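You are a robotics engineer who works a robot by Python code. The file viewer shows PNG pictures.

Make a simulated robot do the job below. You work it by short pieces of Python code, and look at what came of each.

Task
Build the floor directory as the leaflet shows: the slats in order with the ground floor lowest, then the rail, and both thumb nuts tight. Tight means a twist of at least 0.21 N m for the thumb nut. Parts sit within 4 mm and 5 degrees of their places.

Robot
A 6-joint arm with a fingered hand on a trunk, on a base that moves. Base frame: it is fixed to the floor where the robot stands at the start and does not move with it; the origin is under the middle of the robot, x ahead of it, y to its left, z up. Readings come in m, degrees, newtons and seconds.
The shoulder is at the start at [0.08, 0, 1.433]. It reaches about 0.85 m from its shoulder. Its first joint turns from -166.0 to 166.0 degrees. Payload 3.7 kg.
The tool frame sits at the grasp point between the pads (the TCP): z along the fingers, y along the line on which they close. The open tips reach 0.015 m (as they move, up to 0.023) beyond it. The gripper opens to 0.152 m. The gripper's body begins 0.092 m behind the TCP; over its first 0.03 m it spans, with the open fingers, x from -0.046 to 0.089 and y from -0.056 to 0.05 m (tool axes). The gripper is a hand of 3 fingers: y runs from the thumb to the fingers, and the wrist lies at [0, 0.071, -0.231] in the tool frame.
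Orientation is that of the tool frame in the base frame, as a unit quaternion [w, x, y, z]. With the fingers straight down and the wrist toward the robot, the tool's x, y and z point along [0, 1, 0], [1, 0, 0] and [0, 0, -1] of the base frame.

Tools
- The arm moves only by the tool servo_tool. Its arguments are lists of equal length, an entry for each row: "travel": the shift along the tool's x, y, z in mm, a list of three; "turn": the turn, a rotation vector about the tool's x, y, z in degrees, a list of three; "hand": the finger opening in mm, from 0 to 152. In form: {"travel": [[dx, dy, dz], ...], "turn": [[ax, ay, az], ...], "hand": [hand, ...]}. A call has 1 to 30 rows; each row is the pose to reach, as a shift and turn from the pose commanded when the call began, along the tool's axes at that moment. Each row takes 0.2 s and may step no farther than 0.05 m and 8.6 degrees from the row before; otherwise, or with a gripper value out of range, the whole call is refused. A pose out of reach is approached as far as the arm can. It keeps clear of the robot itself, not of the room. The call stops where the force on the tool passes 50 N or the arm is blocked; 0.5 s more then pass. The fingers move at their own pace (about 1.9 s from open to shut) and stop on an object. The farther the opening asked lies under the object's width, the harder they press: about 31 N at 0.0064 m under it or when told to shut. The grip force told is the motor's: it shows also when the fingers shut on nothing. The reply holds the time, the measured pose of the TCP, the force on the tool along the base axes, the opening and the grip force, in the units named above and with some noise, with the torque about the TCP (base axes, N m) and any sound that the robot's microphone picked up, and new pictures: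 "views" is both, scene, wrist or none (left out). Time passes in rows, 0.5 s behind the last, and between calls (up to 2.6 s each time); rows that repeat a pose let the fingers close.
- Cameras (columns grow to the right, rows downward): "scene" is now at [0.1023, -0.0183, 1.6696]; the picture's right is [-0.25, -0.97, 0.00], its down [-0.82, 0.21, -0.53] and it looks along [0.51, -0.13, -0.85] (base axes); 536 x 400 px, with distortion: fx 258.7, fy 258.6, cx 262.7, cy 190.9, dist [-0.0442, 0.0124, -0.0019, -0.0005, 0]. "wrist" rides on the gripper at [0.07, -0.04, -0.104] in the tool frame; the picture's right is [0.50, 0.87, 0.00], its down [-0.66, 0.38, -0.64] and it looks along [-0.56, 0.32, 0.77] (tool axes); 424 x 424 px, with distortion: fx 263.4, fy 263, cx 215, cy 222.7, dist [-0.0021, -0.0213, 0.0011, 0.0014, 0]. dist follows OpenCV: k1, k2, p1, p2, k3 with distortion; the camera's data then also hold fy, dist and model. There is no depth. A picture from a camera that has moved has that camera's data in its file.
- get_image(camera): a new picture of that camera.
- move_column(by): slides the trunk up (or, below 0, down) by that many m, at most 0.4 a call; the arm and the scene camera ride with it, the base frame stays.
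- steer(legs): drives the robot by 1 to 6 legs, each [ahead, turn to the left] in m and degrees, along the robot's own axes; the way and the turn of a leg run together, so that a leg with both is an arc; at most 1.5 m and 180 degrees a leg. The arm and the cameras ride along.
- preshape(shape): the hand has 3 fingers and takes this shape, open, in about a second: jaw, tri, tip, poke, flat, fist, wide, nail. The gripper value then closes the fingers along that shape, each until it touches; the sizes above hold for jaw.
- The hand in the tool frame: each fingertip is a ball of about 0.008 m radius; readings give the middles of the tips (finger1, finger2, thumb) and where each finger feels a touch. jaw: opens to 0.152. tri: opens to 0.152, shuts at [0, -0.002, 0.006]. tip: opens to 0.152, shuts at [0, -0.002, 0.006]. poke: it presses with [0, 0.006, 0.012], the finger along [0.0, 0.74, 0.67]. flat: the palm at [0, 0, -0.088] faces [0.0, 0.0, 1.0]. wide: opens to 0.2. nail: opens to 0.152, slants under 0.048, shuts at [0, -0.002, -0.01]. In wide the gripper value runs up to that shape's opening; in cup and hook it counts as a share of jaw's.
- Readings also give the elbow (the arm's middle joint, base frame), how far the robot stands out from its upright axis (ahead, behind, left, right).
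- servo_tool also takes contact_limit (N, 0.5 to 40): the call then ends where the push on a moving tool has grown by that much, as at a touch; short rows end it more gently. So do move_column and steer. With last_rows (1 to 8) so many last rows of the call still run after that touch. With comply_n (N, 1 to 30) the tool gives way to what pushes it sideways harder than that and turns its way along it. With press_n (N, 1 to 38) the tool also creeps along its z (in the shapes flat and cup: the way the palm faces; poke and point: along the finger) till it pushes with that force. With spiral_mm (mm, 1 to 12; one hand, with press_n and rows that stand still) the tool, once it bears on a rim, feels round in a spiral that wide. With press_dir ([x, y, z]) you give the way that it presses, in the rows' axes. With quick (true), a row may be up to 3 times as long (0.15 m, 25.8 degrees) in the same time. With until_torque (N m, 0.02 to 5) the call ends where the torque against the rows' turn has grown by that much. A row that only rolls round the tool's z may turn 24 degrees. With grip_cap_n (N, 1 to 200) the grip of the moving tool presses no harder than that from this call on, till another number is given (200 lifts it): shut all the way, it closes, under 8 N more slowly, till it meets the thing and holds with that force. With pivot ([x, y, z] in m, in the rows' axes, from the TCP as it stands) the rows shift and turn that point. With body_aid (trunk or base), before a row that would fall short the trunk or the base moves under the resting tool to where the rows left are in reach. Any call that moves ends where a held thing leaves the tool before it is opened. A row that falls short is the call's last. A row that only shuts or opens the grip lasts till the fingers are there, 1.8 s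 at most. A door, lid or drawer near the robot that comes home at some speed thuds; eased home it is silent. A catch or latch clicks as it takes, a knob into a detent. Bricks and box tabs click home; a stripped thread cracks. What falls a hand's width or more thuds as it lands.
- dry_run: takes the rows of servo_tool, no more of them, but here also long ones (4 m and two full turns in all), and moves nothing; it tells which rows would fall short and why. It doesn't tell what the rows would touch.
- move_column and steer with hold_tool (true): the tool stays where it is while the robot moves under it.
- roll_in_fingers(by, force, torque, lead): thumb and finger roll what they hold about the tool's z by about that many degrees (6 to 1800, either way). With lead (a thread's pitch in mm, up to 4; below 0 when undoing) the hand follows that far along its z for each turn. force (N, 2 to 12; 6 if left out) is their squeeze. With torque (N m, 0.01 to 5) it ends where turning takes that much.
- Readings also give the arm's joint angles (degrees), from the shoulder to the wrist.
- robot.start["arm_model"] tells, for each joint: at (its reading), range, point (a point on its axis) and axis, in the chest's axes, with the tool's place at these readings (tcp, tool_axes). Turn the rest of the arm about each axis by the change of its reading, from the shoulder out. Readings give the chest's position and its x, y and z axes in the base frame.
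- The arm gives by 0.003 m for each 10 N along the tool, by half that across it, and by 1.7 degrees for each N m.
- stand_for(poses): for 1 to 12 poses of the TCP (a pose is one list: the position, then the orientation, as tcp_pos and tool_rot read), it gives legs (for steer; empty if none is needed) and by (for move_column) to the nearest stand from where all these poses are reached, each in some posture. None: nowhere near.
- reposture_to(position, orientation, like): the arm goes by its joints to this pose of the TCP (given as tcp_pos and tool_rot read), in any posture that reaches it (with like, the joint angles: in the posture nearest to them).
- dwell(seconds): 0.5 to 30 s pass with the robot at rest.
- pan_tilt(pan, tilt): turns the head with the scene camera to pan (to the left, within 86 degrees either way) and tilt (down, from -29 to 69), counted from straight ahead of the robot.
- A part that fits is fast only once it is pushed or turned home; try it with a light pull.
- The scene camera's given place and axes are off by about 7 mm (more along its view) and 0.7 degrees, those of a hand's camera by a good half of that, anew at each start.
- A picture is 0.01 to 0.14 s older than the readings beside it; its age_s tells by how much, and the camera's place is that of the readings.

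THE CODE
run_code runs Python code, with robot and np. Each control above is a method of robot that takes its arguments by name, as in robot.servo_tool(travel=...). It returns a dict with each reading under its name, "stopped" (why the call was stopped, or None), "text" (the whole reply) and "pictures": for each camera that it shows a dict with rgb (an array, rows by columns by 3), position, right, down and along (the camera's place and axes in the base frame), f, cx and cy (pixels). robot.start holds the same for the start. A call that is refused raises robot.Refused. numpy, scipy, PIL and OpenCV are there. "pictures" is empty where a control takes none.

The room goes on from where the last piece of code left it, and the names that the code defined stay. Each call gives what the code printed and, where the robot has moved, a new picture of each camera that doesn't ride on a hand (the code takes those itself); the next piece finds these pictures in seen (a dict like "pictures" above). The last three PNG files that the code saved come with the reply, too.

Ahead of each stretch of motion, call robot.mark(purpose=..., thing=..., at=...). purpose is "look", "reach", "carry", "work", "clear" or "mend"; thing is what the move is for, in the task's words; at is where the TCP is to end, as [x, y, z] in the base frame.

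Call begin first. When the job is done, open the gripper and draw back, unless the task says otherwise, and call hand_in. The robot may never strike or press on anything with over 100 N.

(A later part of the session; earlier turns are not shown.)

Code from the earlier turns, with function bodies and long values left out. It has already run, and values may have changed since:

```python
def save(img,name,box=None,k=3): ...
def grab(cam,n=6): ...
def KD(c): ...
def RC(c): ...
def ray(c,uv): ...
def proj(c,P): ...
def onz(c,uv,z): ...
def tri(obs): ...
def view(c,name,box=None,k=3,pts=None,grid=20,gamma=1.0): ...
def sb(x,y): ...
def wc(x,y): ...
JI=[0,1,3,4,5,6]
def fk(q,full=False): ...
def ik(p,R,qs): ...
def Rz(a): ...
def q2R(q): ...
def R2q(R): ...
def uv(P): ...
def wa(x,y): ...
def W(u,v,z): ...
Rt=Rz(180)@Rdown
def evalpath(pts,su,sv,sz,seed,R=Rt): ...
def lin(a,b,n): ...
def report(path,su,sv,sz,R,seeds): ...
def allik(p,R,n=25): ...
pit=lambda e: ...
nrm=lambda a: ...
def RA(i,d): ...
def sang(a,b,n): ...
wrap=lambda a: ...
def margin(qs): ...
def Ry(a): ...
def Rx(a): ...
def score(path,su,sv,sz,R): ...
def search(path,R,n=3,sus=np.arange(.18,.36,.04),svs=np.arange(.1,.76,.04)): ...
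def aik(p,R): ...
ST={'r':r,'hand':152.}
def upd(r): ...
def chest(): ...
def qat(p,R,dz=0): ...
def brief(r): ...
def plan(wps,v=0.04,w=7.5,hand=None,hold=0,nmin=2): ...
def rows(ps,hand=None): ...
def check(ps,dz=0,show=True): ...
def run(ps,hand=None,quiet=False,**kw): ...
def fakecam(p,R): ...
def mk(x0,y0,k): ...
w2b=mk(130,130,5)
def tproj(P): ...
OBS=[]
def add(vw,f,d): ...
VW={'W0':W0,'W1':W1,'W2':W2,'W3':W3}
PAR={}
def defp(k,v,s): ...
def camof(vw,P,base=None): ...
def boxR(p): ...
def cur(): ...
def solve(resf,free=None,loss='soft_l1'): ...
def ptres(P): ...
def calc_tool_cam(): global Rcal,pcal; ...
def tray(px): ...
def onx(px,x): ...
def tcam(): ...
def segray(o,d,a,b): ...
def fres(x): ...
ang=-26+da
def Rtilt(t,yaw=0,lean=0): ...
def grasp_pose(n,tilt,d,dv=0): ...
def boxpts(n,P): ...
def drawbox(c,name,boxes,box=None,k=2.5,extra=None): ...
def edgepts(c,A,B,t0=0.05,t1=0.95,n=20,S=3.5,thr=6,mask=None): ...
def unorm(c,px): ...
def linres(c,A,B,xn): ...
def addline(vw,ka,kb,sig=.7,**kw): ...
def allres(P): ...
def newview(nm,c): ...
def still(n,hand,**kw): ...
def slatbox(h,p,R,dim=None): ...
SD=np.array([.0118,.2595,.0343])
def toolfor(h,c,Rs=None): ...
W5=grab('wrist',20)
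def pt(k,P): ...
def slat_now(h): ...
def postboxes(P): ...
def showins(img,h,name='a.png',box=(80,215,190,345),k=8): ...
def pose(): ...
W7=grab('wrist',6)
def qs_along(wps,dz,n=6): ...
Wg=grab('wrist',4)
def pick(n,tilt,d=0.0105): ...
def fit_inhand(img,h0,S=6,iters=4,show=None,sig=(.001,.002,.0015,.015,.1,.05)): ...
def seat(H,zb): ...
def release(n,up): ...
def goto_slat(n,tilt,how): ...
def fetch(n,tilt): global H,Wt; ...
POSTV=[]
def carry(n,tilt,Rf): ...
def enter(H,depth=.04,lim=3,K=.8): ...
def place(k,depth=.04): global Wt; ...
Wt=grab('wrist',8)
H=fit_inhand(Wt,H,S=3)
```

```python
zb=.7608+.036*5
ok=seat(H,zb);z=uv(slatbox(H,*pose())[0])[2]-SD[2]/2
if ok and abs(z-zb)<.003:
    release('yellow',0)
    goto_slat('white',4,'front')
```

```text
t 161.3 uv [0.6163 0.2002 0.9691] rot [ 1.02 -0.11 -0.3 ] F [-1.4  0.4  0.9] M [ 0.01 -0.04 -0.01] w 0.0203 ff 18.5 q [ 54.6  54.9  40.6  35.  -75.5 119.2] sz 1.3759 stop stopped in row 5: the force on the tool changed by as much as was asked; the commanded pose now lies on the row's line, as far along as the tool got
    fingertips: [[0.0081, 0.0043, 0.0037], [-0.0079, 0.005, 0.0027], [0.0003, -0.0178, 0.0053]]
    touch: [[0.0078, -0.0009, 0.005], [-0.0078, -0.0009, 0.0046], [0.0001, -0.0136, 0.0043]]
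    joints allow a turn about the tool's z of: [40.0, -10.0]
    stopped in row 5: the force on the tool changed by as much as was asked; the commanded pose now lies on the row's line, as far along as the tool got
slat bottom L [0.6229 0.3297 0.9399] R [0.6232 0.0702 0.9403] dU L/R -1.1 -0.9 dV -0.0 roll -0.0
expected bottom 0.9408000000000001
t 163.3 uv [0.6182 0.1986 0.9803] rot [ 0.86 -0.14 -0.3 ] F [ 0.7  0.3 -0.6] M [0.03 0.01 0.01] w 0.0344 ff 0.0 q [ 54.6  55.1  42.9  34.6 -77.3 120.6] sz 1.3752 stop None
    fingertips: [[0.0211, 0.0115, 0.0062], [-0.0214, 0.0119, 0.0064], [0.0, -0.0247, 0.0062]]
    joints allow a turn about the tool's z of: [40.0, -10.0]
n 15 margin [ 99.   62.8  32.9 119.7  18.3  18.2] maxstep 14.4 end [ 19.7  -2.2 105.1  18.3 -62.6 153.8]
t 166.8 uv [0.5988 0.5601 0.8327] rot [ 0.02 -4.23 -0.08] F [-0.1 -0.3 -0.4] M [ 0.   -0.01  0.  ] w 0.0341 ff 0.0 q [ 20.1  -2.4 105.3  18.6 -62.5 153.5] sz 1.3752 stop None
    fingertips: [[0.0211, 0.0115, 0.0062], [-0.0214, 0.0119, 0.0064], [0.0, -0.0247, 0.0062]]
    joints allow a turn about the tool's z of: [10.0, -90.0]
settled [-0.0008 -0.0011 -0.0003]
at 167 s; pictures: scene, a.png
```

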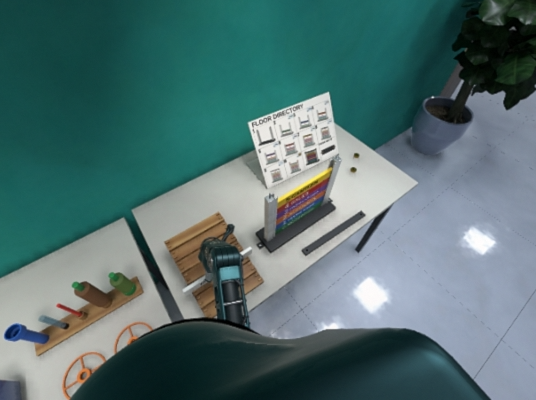

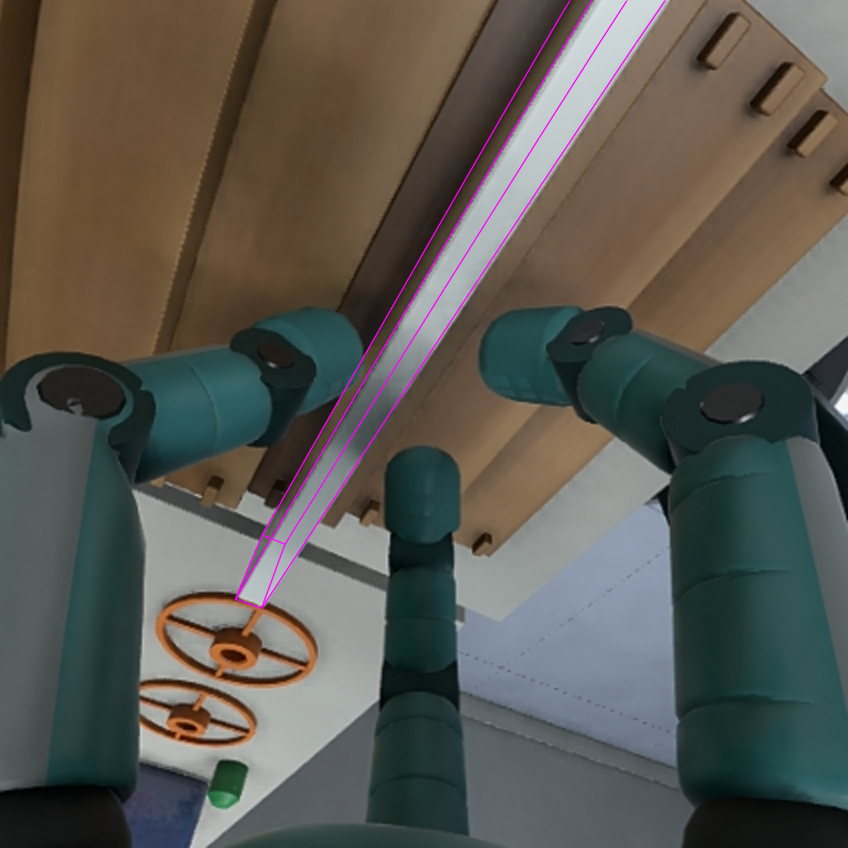

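```python
fetch('white',4)
view(Wt,'c.png',(70,240,170,350),8,grid=10)
```

```text
t 170.4 uv [0.599  0.5624 0.8049] rot [ 0.14 -4.03  0.27] F [ 1.   0.7 -0.4] M [-0.03  0.01  0.02] w 0.0184 ff 18.0 q [ 19.9  -2.5  99.6  19.8 -57.3 151.3] sz 1.3752 stop None
    mean force: [0.07, 0.02, 0.04]
    fingertips: [[0.0077, 0.006, 0.0018], [-0.0078, 0.0037, 0.0028], [-0.0007, -0.0191, 0.0056]]
    touch: [[0.0071, -0.0013, 0.006], [-0.0077, -0.001, 0.0059], [-0.0004, -0.013, 0.0062]]
    joints allow a turn about the tool's z of: [10.0, -100.0]
n 17 margin [108.8  63.7  27.9 128.5  14.3   8.7] maxstep 8.1 end [ 55.2  56.3  60.1  35.5 -91.1 129.7]
t 174.4 uv [0.6168 0.1992 1.0726] rot [-0.21 -2.45  0.27] F [ 0.5  0.3 -0.7] M [-0.01  0.05  0.02] w 0.0196 ff 18.2 q [ 55.3  56.7  59.2  35.6 -90.8 129. ] sz 1.3752 stop None
    fingertips: [[0.0077, 0.006, 0.0018], [-0.0067, 0.0043, 0.0037], [0.0, -0.0177, 0.0048]]
    touch: [[0.0076, -0.0008, 0.0036], [-0.007, -0.0011, 0.0054], [-0.0004, -0.0132, 0.0052]]
    joints allow a turn about the tool's z of: [40.0, -40.0]
inhand [-0.0004 -0.0065  0.0115] deg [ 0.67  0.73 -0.71] n 66 rms 0.46
slat bottom L [0.6261 0.3278 1.0474] R [0.624  0.0683 1.0451] dU L/R 2.1 -0.1 dV -2.1 roll -1.7
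at 174 s; pictures: scene, a.png, b.png, c.png
```

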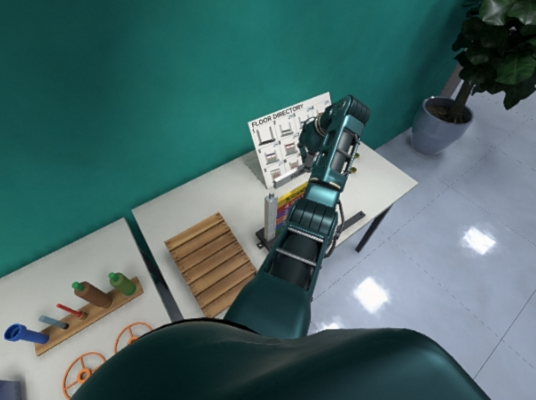

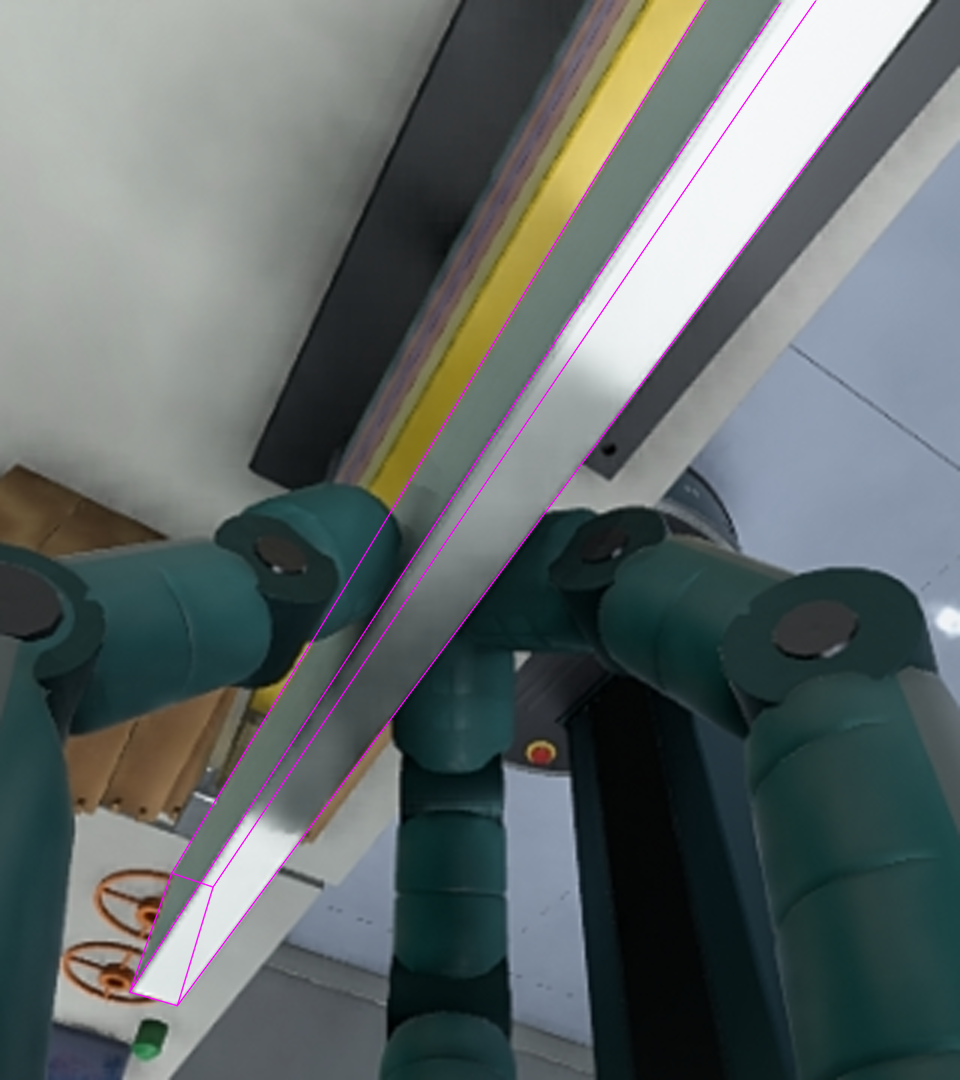

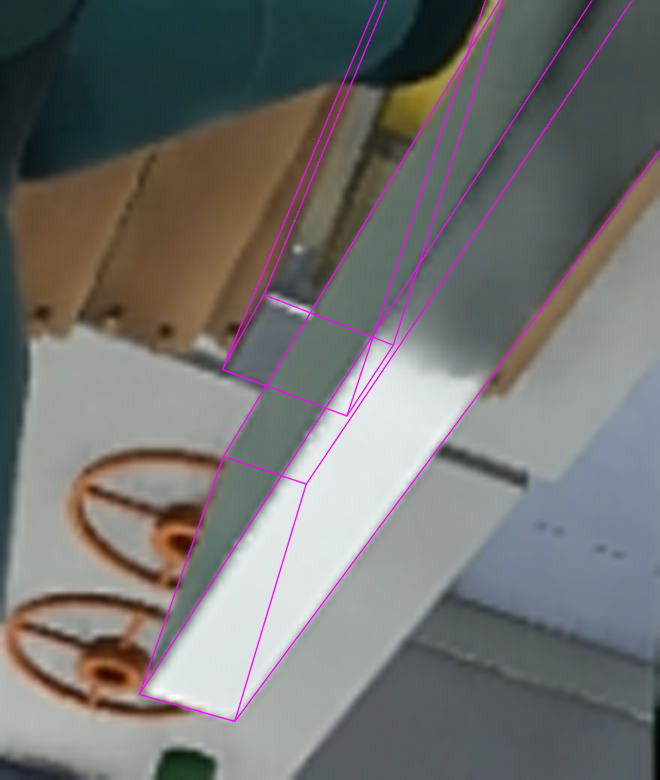

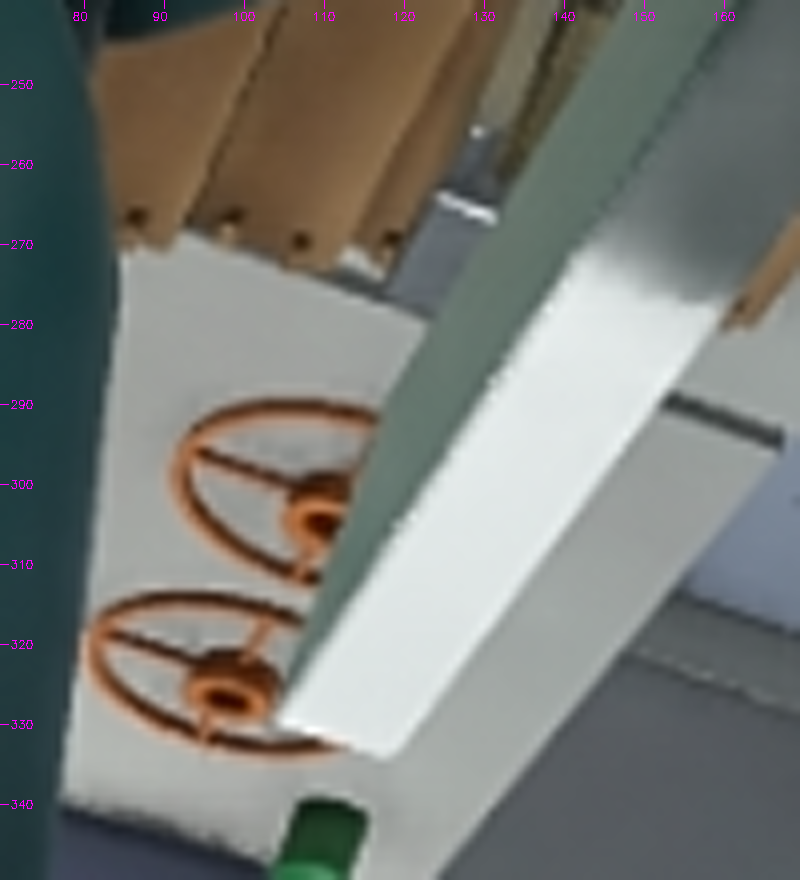

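```python
enter(H,depth=.044,lim=4,K=.7)
Wt=grab('wrist',8);POSTV.append(Wt);showins(Wt,H,'a.png',box=(60,215,190,400),k=4);view(Wt,'b.png',(70,290,150,400),8,grid=10)
Hn=fit_inhand(Wt,H,S=3);slat_now(Hn)
```

```text
n 17 margin [109.   67.   48.5 129.2  24.3  43.2] maxstep 0.7 end [ 54.5  53.3  50.5  34.2 -81.3 122.1]
t 177.6 uv [0.6168 0.2031 1.0204] rot [-0.85 -0.68  0.84] F [-1.2  4.6 -0.1] M [-0.04  0.01 -0.02] w 0.0199 ff 18.2 q [ 54.4  53.6  54.7  33.9 -85.  124.7] sz 1.3758 stop stopped in row 14: the force on the tool changed by as much as was asked; the commanded pose now lies on the row's line, as far along as the tool got
    fingertips: [[0.0077, 0.006, 0.0018], [-0.0081, 0.0039, 0.0027], [0.0, -0.0177, 0.0048]]
    touch: [[0.0083, 0.0, 0.0043], [-0.0069, -0.0011, 0.0058], [0.0, -0.0128, 0.0049]]
    joints allow a turn about the tool's z of: [40.0, -30.0]
    stopped in row 14: the force on the tool changed by as much as was asked; the commanded pose now lies on the row's line, as far along as the tool got
slat bottom L [0.624  0.3321 0.9915] R [0.6238 0.0726 0.9918] dU L/R -0.1 -0.3 dV 2.4 roll 0.2
inhand [ 0.0004 -0.0059  0.0129] deg [-5.65  0.23 -0.8 ] n 63 rms 1.03
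slat bottom L [0.6239 0.3286 0.976 ] R [0.623  0.0707 1.0048] dU L/R -0.2 -1.0 dV 1.6 roll -0.3
at 178 s; pictures: scene, a.png, b.png
```

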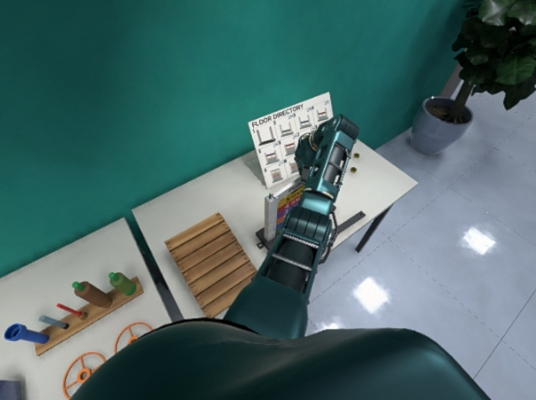

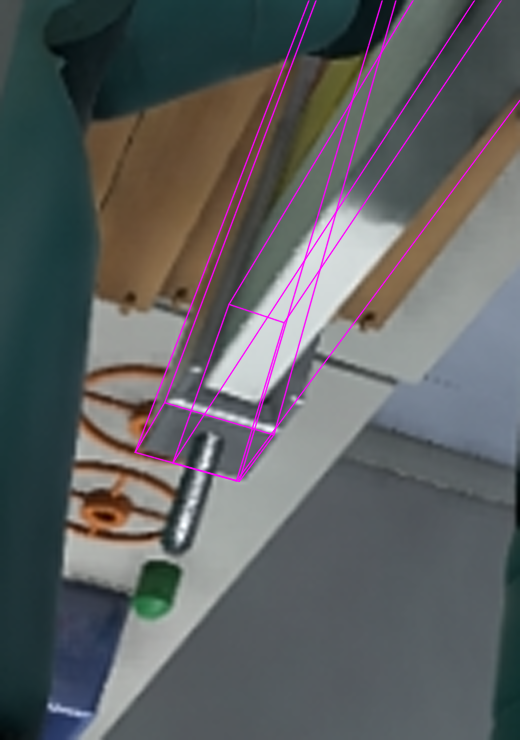

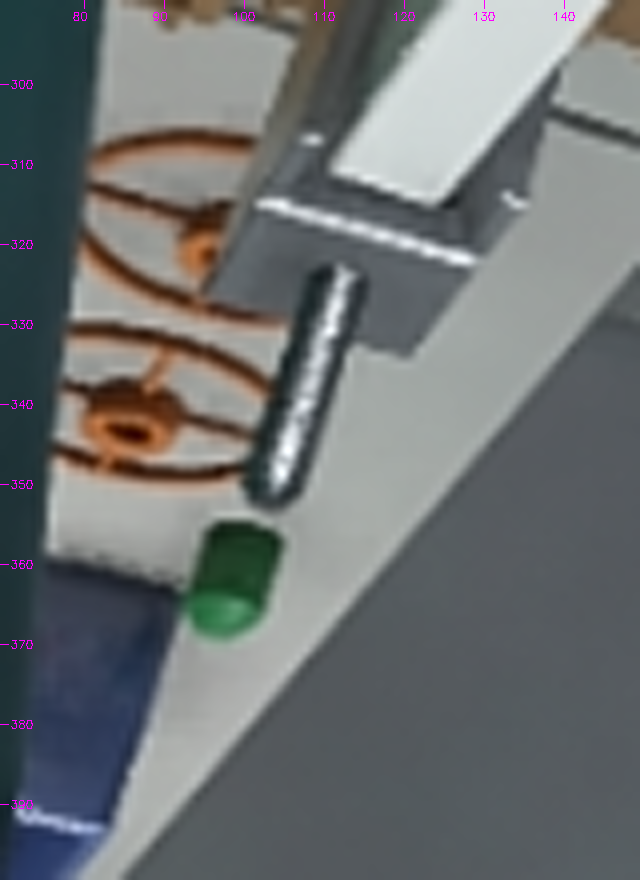

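```python
robot.mark(purpose='mend',thing='white heading slat',at=list(W(.617,.203,1.005)))
p0,R0=pose()
ps=[]
for t in np.linspace(1/7,1,7):
    ps.append((p0+W(0,.0015*min(1,3*t),-.0150*t),Rz(ang)@Rx(3.5*t)@Rz(-ang)@R0))
ps+=[(ps[-1][0]+W(0,0,-d),ps[-1][1]) for d in(.002,.004)]
check(ps);r=run(ps,contact_limit=7)
Wt=grab('wrist',8);h0=Hn.copy();h0[3]=np.radians(-3.5);h0[0]=0
Hn=fit_inhand(Wt,h0,S=4,sig=(.001,.002,.0015,.05,.1,.05));slat_now(Hn);showins(Wt,Hn,'a.png',box=(60,215,190,400),k=5)
```

```text
n 9 margin [109.   67.6  42.5 128.1  30.6  47.6] maxstep 1.5 end [ 55.   56.3  44.5  35.9 -81.4 122.1]
t 179.9 uv [0.6163 0.2031 1.0038] rot [ 2.78 -0.97  0.84] F [-0.7  0.1  2.9] M [ 0.01 -0.    0.02] w 0.0203 ff 17.9 q [ 55.2  56.   45.7  36.3 -82.1 122.3] sz 1.3759 stop None
    fingertips: [[0.0077, 0.006, 0.0018], [-0.0081, 0.0039, 0.0027], [0.0, -0.0177, 0.0048]]
    touch: [[0.0081, -0.0007, 0.0039], [-0.0075, -0.0003, 0.0068], [-0.0005, -0.0127, 0.005]]
    joints allow a turn about the tool's z of: [40.0, -10.0]
inhand [-0.0006 -0.0062  0.0117] deg [-2.32  0.25 -0.75] n 66 rms 0.57
slat bottom L [0.6256 0.3335 0.9762] R [0.6251 0.074  0.9738] dU L/R 1.5 1.0 dV 3.6 roll -0.7
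at 180 s; pictures: scene, a.png
```

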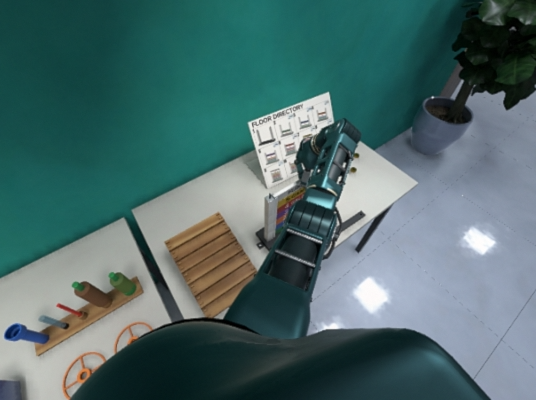

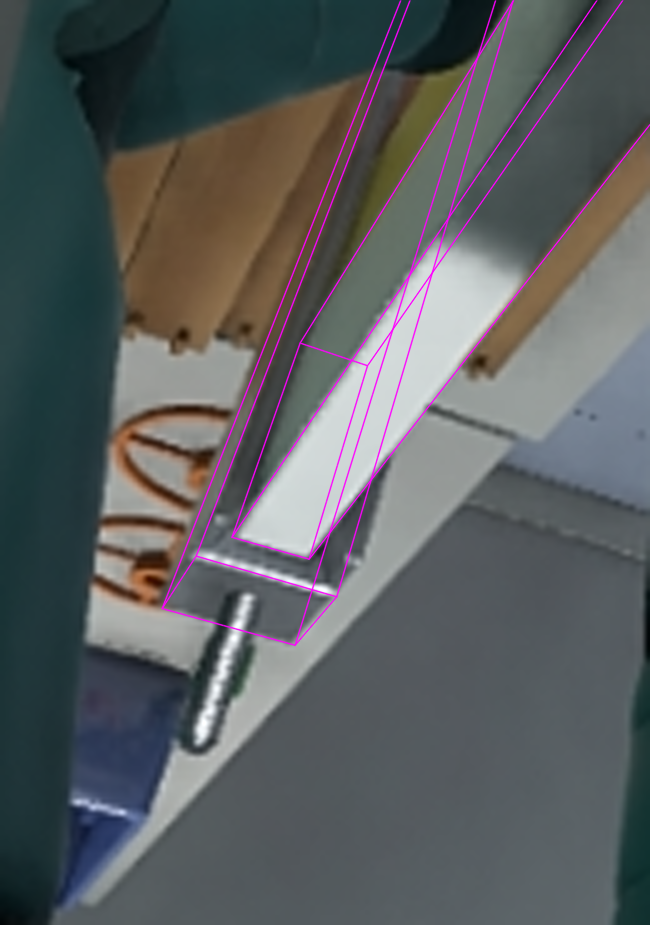

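```python
view(W7,'a.png',(265,255,335,315),14,grid=10,gamma=.6)
view(Wg,'b.png',(260,215,330,275),14,grid=10,gamma=.6)
Wp=POSTV[-1]
view(Wp,'c.png',(85,300,145,360),14,grid=10)
```

```text
at 180 s; pictures: a.png, b.png, c.png
```

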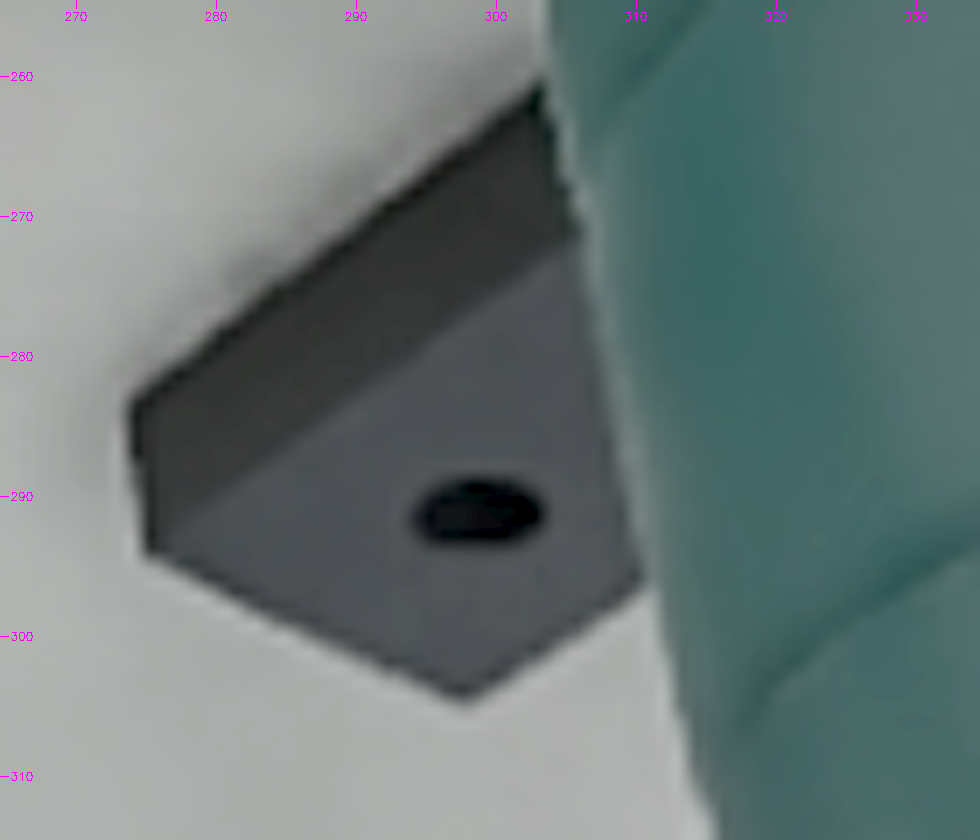

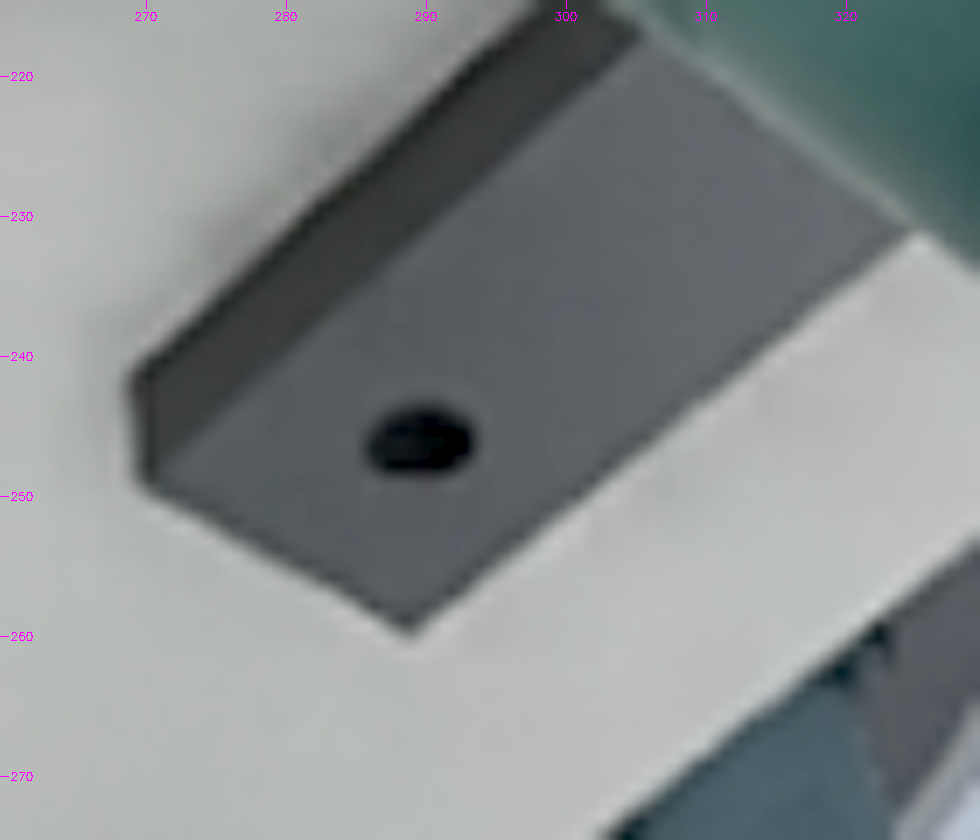

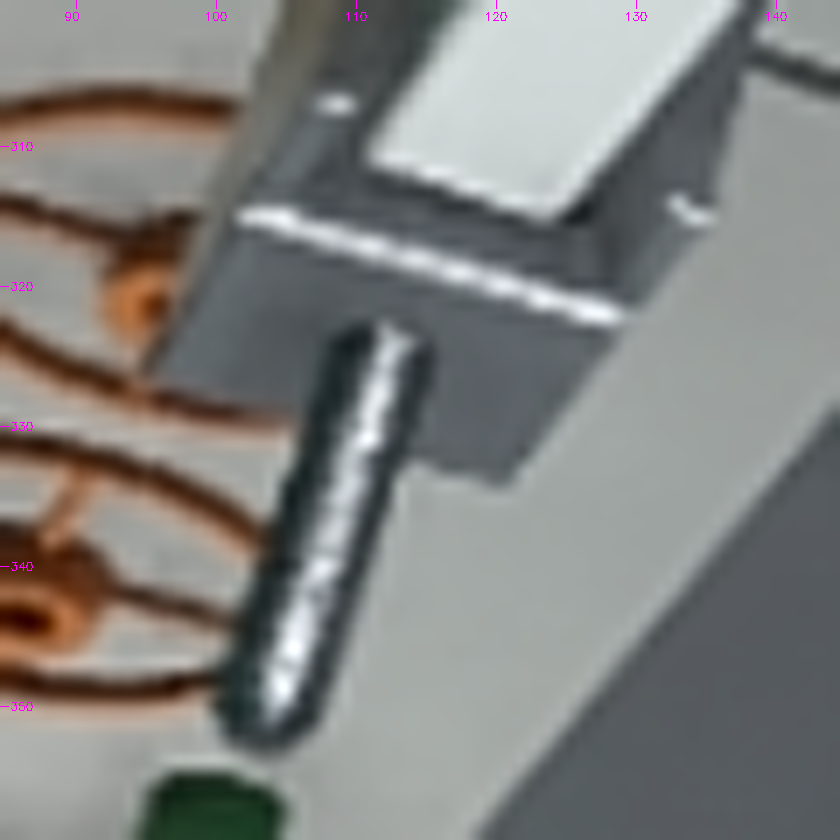

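```python
defp('rail',[.498,.114,.747,-.037],1);defp('rdim',[.026,.31,.01],1)
_pt2=pt
def pt(k,P):
    if not isinstance(k,str) and k[0]=='rail':
        p=P['rail'];return W(*(p[:3]+boxR(p)@(np.array(k[1:])*P['rdim']/2)))
    if not isinstance(k,str) and k[0]=='hole':
        p=P['rail'];return W(*(p[:3]+boxR(p)@np.array([0,k[1]*P['post'][6],P['rdim'][2]/2])))
    return _pt2(k,P)
for i,o in enumerate(OBS):
    if o[1]=='hL': OBS[i]=(o[0],('hole',1),o[2])
    if o[1]=='hR': OBS[i]=(o[0],('hole',-1),o[2])
def newview(nm,c,s=.0008): VW[nm]=c;defp('d'+nm,np.zeros(6),[s]*3+[.0015]*3)
for nm in('W3','W4','W5'): PAR['d'+nm][1][:3]=.0008
newview('W7',W7);newview('Wg',Wg);newview('Wp',Wp)
add('W7',mk(265,255,14),{('rail',1,1,-1):(124,403),('rail',1,1,1):(143,555),('rail',-1,1,1):(464,709),('hole',1):(480,513)})
add('W7',mk(0,0,2),{('base',-1,1,1):(327,660)})
add('Wg',mk(260,215,14),{('rail',1,1,-1):(125,378),('rail',1,1,1):(138,488),('rail',-1,1,1):(410,640),('hole',1):(421,441)})
add('Wg',mk(0,0,2),{('base',-1,1,1):(347,572),('base',1,1,1):(176,502)})
add('Wp',mk(85,300,14),{('ci',1,1):(232,210),('ci',-1,1):(632,318),('co',1,1):(138,378),('co',-1,1):(508,491),('sb',0,1):(385,348),('st',0,1):(268,715)})
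add('W0',wc,{('rail',-1,1,-1):(470,195),('rail',1,1,1):(501,238),('rail',-1,-1,-1):(76,424),('rail',1,-1,1):(104,454)})
add('W2',w2b,{('rail',1,1,-1):(386,575),('rail',-1,1,1):(354,622),('rail',1,-1,1):(780,781),('rail',-1,-1,1):(750,802)})
solve(allres)
print(addline('W5',('rail',-1,-1,1),('rail',-1,1,1),t0=.45,t1=.97,S=2),addline('W5',('rail',1,-1,-1),('rail',1,1,-1),t0=.45,t1=.97,S=2))
print(addline('W0',('rail',1,-1,1),('rail',1,1,1),S=2),addline('W0',('rail',-1,-1,-1),('rail',-1,1,-1),S=2))
sd=solve(allres);P=cur();calc_tool_cam();print(pcal)
for k in ['cam','base','bdim','post','rail','rdim','nut1','nut2','dW7','dWg','dWp']: print(k,P[k],sd[k])
zr=P['rail'][2]+P['rdim'][2]/2
c=camof('W7',P);f=mk(265,255,14);print('hole',np.linalg.norm(onz(c,f(412,518),zr)-onz(c,f(548,510),zr)))
c=camof('Wg',P);f=mk(260,215,14);print('hole',np.linalg.norm(onz(c,f(363,446),zr)-onz(c,f(479,437),zr)))
c=camof('Wp',P);f=mk(85,300,14);d1,d2=ray(c,f(262,535)),ray(c,f(372,567));print('stud',np.linalg.norm(d1-d2)*np.linalg.norm(pt(('sb',0,1),P)+[0,0,.012]-c['position']))
print('rms',np.sqrt(np.mean((ptres(P)*.5)**2)))
```

```text
20 20
20 20
[ 0.0669 -0.0358 -0.1025]
cam [ 0.0023  0.003   0.0044 -0.0033  0.0012 -0.0065] [0.0006 0.0018 0.0021 0.0009 0.0013 0.0014]
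base [ 0.6234  0.2021  0.7521 -0.0004] [0.0006 0.0007 0.0027 0.002 ]
bdim [0.0986 0.3357 0.0167] [0.0004 0.0012 0.0008]
post [0.1327 0.1541 0.0109 1.0158 0.1195 0.0102 0.1426 1.0366] [0.0006 0.0005 0.0002 0.0027 0.0006 0.0003 0.0005 0.0027]
rail [ 0.4976  0.1133  0.7484 -0.0387] [0.0008 0.0009 0.0027 0.0024]
rdim [0.0256 0.315  0.011 ] [0.0003 0.0011 0.0005]
nut1 [ 0.6805 -0.1906  0.753 ] [0.0016 0.0033 0.0032]
nut2 [ 0.7361 -0.2733  0.7535] [0.0025 0.0054 0.0037]
dW7 [0.0002 0.0001 0.     0.     0.0002 0.0002] [0.0005 0.0006 0.0007 0.0014 0.0014 0.0014]
dWg [ 0.0004 -0.0007 -0.0001  0.0007  0.0004  0.0001] [0.0005 0.0005 0.0006 0.0014 0.0014 0.0014]
dWp [-0.0003  0.0005 -0.0003 -0.0004 -0.0003  0.    ] [0.0005 0.0005 0.0007 0.0014 0.0014 0.0015]
hole 0.007691552069963962
hole 0.007841612700065989
stud 0.006016388407577334
rms 0.37265421700566553
at 180 s; pictures: none, as the robot has not moved
```

```python
c0=uv(chest()[0]);print('base',c0)
for nm,c,pxs in (('W5',W5,[(259,260),(266,420),(345,420),(330,340)]),('Wg',Wg,[(260,320),(264,420),(345,400)]),('W7',W7,[(263,355),(265,420),(345,420)])):
    cc=camof(None,P,c)
    for px in pxs:
        d=uv(ray(cc,px));o=uv(cc['position']);h=d[:2]/np.linalg.norm(d[:2]);t=(c0[:2]-o[:2])@h
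        print(nm,px,'az',np.degrees(np.arctan2(h[1],h[0])).round(1),'closest',(o[:2]+h*t-c0[:2]).round(3),'z there',(o[2]+d[2]/np.linalg.norm(d[:2])*t).round(2))
view(Wg,'a.png',(200,200,424,424),4,gamma=.4)
pathR=[[.498,.113,.745],[.498,.113,.85],[.53,.15,1.0],[.58,.2,1.06],[.623,.202,1.055],[.623,.202,1.015]]
for su,sv in ((.25,.32),(.25,.36),(.22,.34),(.2,.34)):
    for sz in (1.376,1.42,1.46):
        r_=score(pathR,su,sv,sz,Rt)
        print(su,sv,sz,None if r_ is None else (r_[0].round(),r_[1][0][JI].round(),r_[1][-1][JI].round()))
```

```text
base [0.1726 0.6831 1.3759]
W5 (259, 260) az 128.7 closest [0.015 0.012] z there 0.48
W5 (266, 420) az 128.1 closest [0.021 0.017] z there 0.98
W5 (345, 420) az 141.4 closest [-0.087 -0.109] z there 0.98
W5 (330, 340) az 142.3 closest [-0.092 -0.119] z there 0.81
Wg (260, 320) az 128.5 closest [0.021 0.017] z there 0.5
Wg (264, 420) az 128.0 closest [0.027 0.021] z there 0.75
Wg (345, 400) az 142.4 closest [-0.09  -0.118] z there 0.72
W7 (263, 355) az 128.5 closest [0.02  0.016] z there 0.55
W7 (265, 420) az 128.1 closest [0.024 0.019] z there 0.7
W7 (345, 420) az 141.6 closest [-0.086 -0.109] z there 0.7
0.25 0.32 1.376 (array([115.,  62.,  11., 130.,  -2.,   3.]), array([ 49.,  -3.,  88.,  34., -61., 120.]), array([  21.,   17.,  125.,   14., -104.,  167.]))
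0.25 0.32 1.42 (array([115.,  62.,  14., 126.,   7.,   6.]), array([ 49.,  -1.,  76.,  38., -53., 113.]), array([ 21.,  13., 120.,  14., -94., 164.]))
0.25 0.32 1.46 (array([115.,  62.,  18., 120.,  16.,   8.]), array([ 49.,   3.,  61.,  44., -45., 104.]), array([ 21.,   9., 115.,  14., -86., 162.]))
0.25 0.36 1.376 (array([110.,  67.,  15., 128.,  -1.,   7.]), array([ 54.,   2.,  82.,  36., -63., 115.]), array([  28.,   20.,  121.,   18., -103.,  162.]))
0.25 0.36 1.42 (array([110.,  67.,  18., 124.,   8.,  10.]), array([ 54.,   5.,  69.,  40., -55., 108.]), array([ 28.,  15., 116.,  17., -94., 160.]))
0.25 0.36 1.46 (array([110.,  67.,  22., 118.,  16.,  12.]), array([ 54.,   9.,  53.,  46., -46.,  98.]), array([ 28.,  12., 111.,  17., -86., 157.]))
0.22 0.34 1.376 (array([116.,  68.,  18., 131.,   1.,   5.]), array([ 48.,   3.,  82.,  33., -59., 122.]), array([  23.,   22.,  117.,   14., -100.,  165.]))
0.22 0.34 1.42 (array([116.,  67.,  22., 126.,  10.,   7.]), array([ 48.,   5.,  68.,  38., -51., 114.]), array([ 23.,  18., 112.,  14., -92., 163.]))
0.22 0.34 1.46 (array([116.,  68.,  26., 119.,  18.,   9.]), array([ 48.,  10.,  52.,  45., -42., 103.]), array([ 23.,  14., 107.,  14., -84., 161.]))
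0.2 0.34 1.376 (array([119.,  70.,  23., 131.,   4.,   5.]), array([ 45.,   5.,  79.,  33., -58., 124.]), array([ 21.,  24., 112.,  14., -98., 165.]))
0.2 0.34 1.42 (array([119.,  70.,  26., 127.,  12.,   7.]), array([ 45.,   8.,  65.,  37., -49., 116.]), array([ 21.,  20., 108.,  14., -90., 163.]))
0.2 0.34 1.46 (array([119.,  70.,  27., 118.,  20.,   9.]), array([ 45.,  13.,  47.,  46., -39., 104.]), array([ 21.,  17., 103.,  14., -82., 161.]))
at 180 s; pictures: a.png
```

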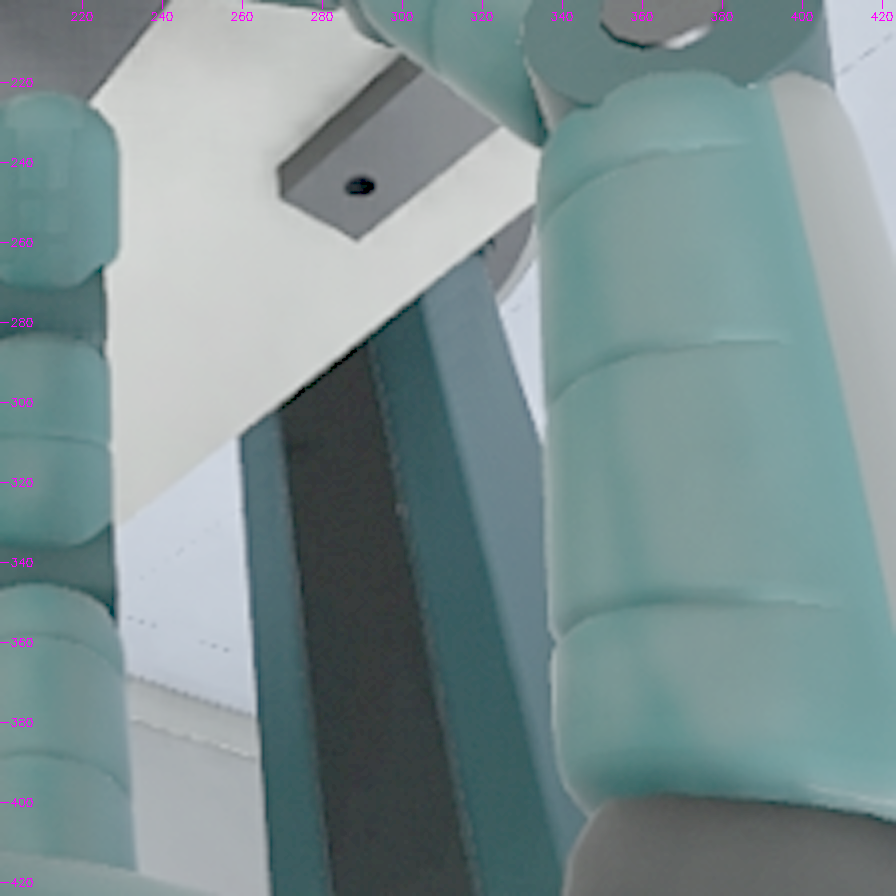

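```python
release('white heading',0.08)
Wq=grab('wrist',8);view(Wq,'a.png',None,2)
robot.mark(purpose='reach',thing='rail',at=list(W(.498,.113,.745)))
r=upd(robot.steer(legs=[[0,-77.3],[0.267,0]],hold_tool=True));brief(r)
print(uv(chest()[0]),r['robot x, y, heading'][2]-ang)
```

```text
t 183.5 uv [0.6166 0.2024 1.0921] rot [ 2.94 -0.93  0.84] F [-0.2  0.2  0. ] M [-0.02 -0.02 -0.04] w 0.0335 ff 0.1 q [ 55.2  56.3  47.1  36.1 -83.6 123.3] sz 1.4557 stop None
    fingertips: [[0.0219, 0.0122, 0.0063], [-0.0215, 0.0123, 0.0056], [-0.0001, -0.0249, 0.0062]]
t 199.9 uv [0.6167 0.2029 1.0944] rot [ 3.   -0.83  0.84] F [-0.9  1.1 -0.6] M [ 0.   -0.01  0.02] w 0.0335 ff 0.0 q [ -53.4   19.6  120.4   20.  -102.5  164.8] sz 1.4549 stop None
    fingertips: [[0.0219, 0.0122, 0.0063], [-0.0215, 0.0123, 0.0056], [-0.0001, -0.0249, 0.0062]]
[0.2197 0.4183 1.4549] -79.73185925953126
at 200 s; pictures: scene, a.png
```

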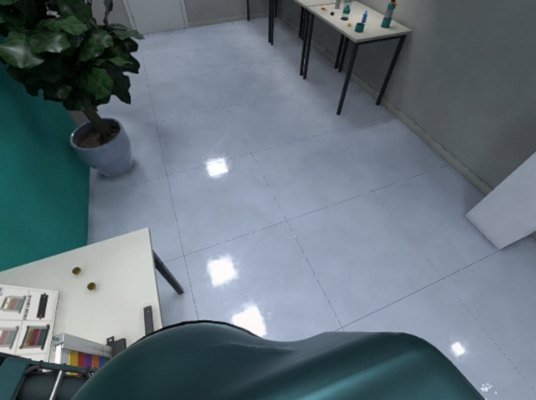

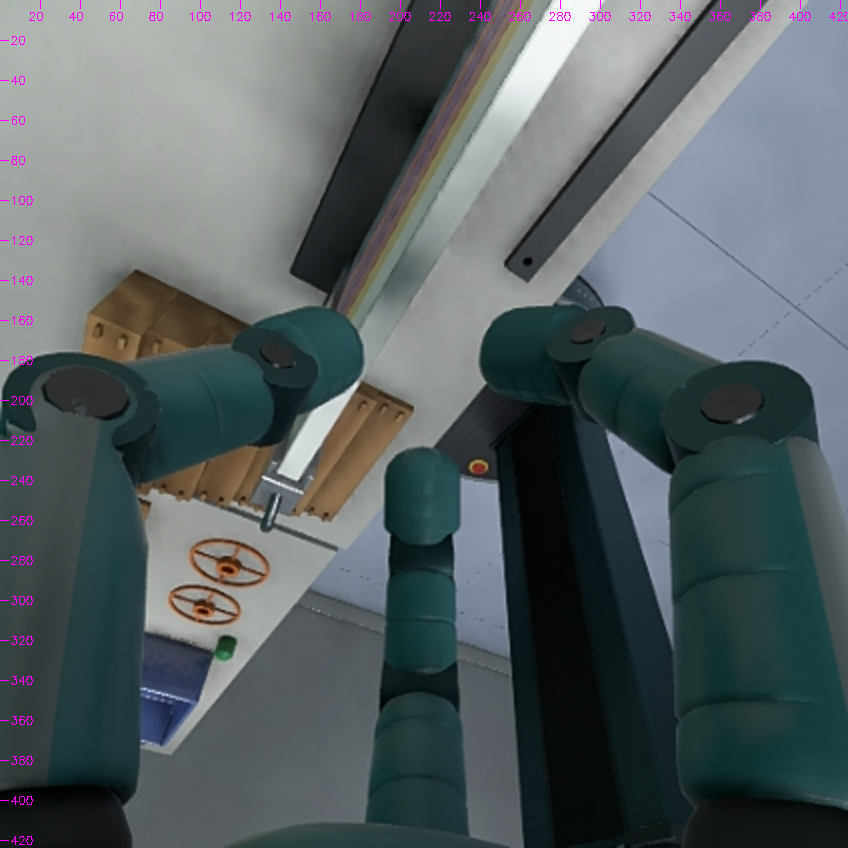

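```python
r=upd(robot.pan_tilt(pan=45,tilt=56))
Wr=grab('wrist',8);P=cur()
def railbox(P): return [pt(('rail',a,b,c),P) for a in(-1,1) for b in(-1,1) for c in(-1,1)]
drawbox(camof(None,P,Wr),'a.png',postboxes(P)[:1]+[railbox(P),boxpts('base',P)],box=(100,0,400,290),k=3.5,extra=[pt(('st',0,1),P),pt(('hole',1),P)])
drawbox(camof(None,P,Wq),'b.png',postboxes(P)[:1]+[railbox(P),boxpts('base',P)],box=(100,0,400,290),k=3.5,extra=[pt(('st',0,1),P),pt(('hole',1),P)])
```

```text
at 202 s; pictures: scene, a.png, b.png
```

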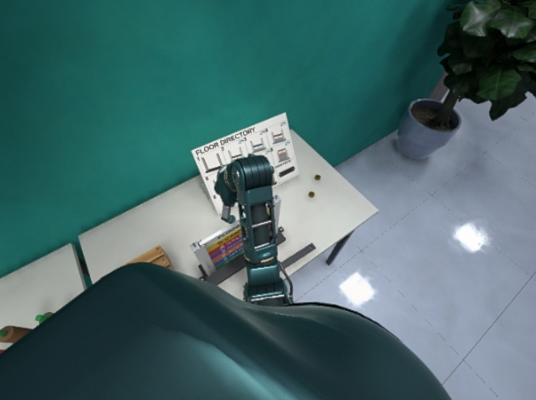

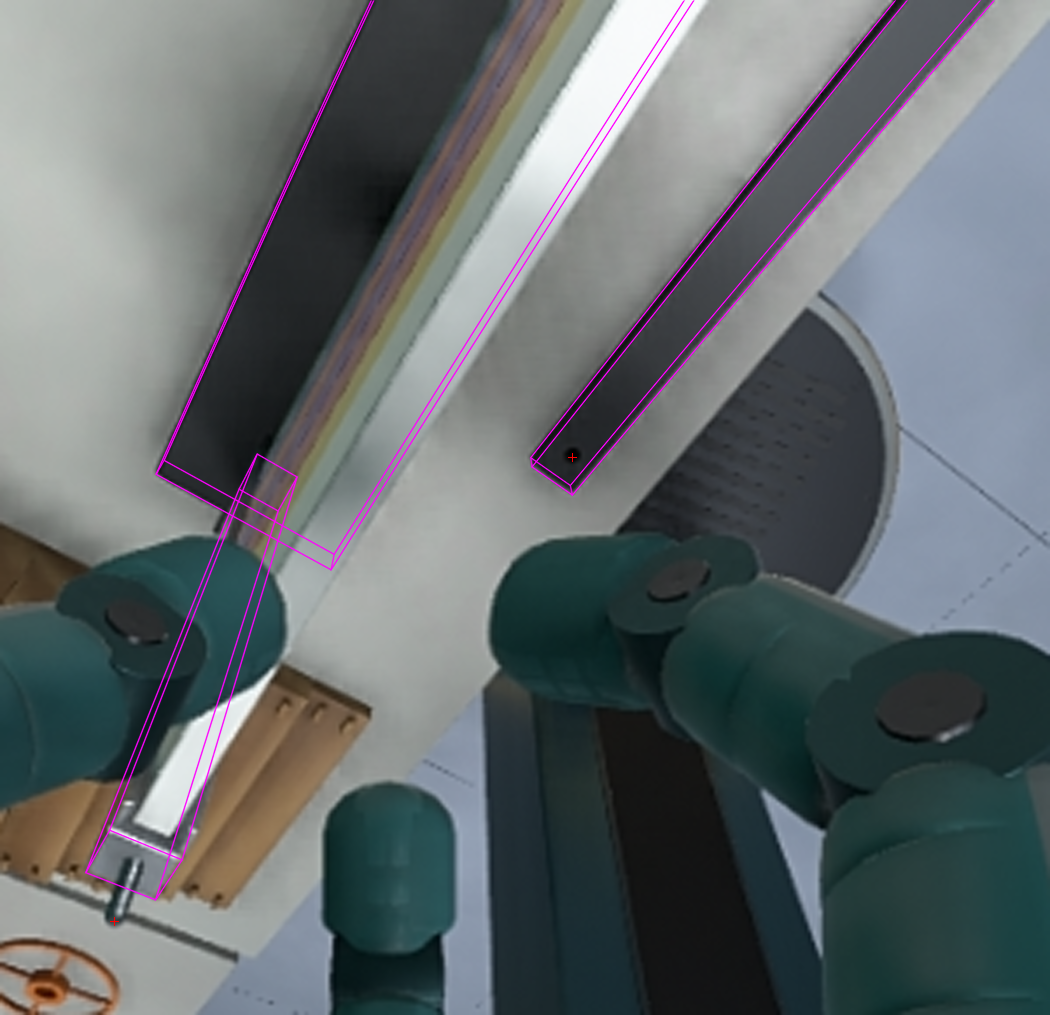

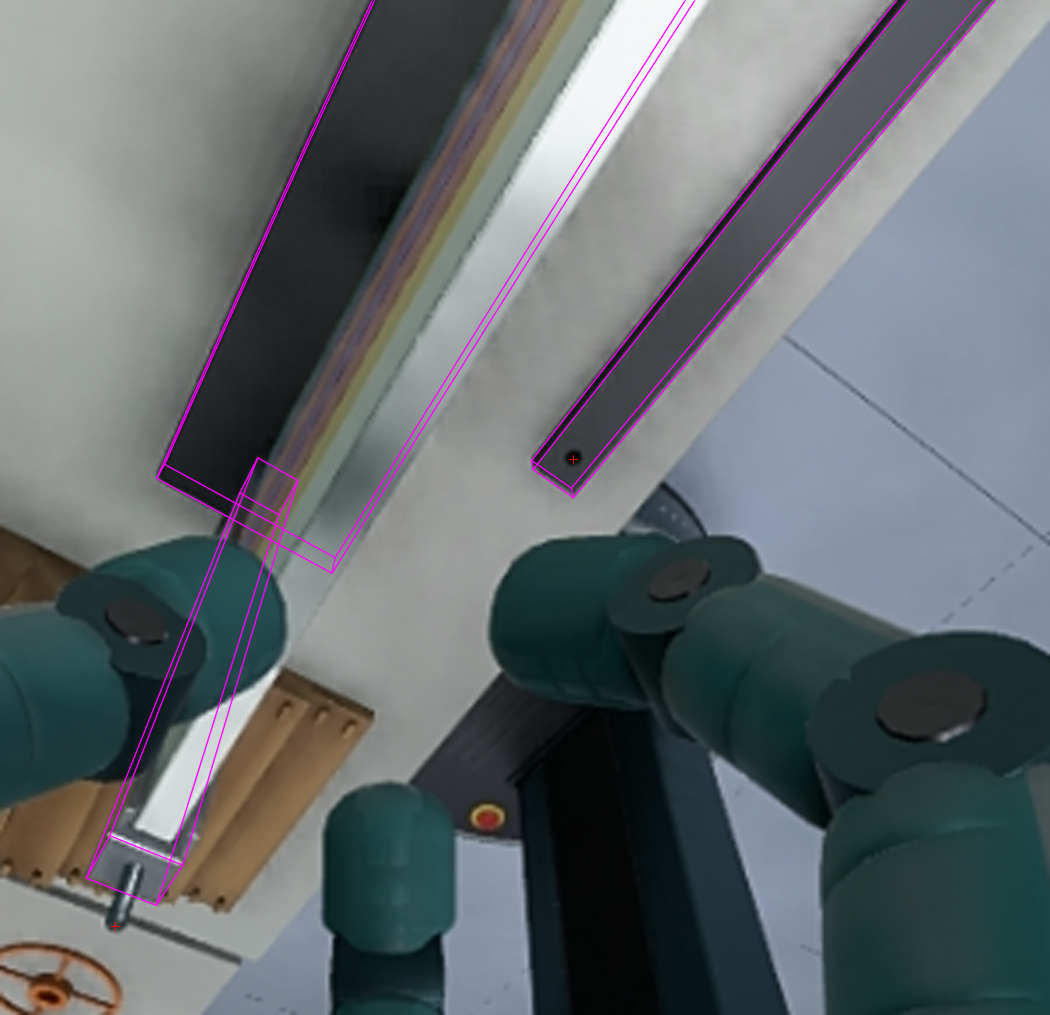

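```python
r=upd(robot.preshape(shape='nail'));brief(r);ST['hand']=r['gripper_width']*1000
RL=P['rail'];ZTAB=RL[2]-P['rdim'][2]/2;print(ZTAB)
Rr=Rtilt(0,np.degrees(RL[3]))
pr=W(RL[0],RL[1],ZTAB)-Rr@np.array([0,-.008,0])
ps=plan([(W(.53,.16,1.06),Rtilt(3,-1)),(W(.495,.125,.96),Rr),(pr+W(0,0,.045),Rr)],v=.04)
hs=np.interp(np.arange(len(ps)),[0,5],[min(ST['hand'],135),48])
if check(ps):
    r=run(ps,hand=hs)
    Wt=grab('wrist',8);drawbox(camof(None,P,Wt),'a.png',[railbox(P)],k=2.5);print(uv(pose()[0]))
```

```text
t 202.7 uv [0.6169 0.2029 1.0943] rot [ 3.1  -0.9   0.94] F [-0.2 -0.2 -0.1] M [-0.    0.01  0.01] w 0.1415 ff 0.0 q [ -53.4   19.6  120.4   20.  -102.5  164.8] sz 1.4549 stop None
    fingertips: [[0.0723, 0.0406, 0.006], [-0.0716, 0.0409, 0.0072], [0.0001, -0.0828, 0.0062]]
0.7429253806532811
n 12 margin [112.1  64.2  17.  127.3  11.5   7.9] maxstep 9.0 end [-29.4   1.5  74.8  36.7 -53.2 115.5]
t 205.6 uv [0.487 0.113 0.786] rot [ 0.1  -0.06 -2.3 ] F [-1.3  0.1  0.1] M [0. 0. 0.] w 0.0479 ff 0.1 q [-28.6   1.6  74.3  37.2 -53.4 114.5] sz 1.4549 stop None
    fingertips: [[0.0274, 0.0163, -0.01], [-0.0278, 0.0167, -0.0097], [0.001, -0.0312, -0.0101]]
    joints allow a turn about the tool's z of: [30.0, -310.0]
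[0.4902 0.1125 0.7866]
at 206 s; pictures: scene, a.png
```

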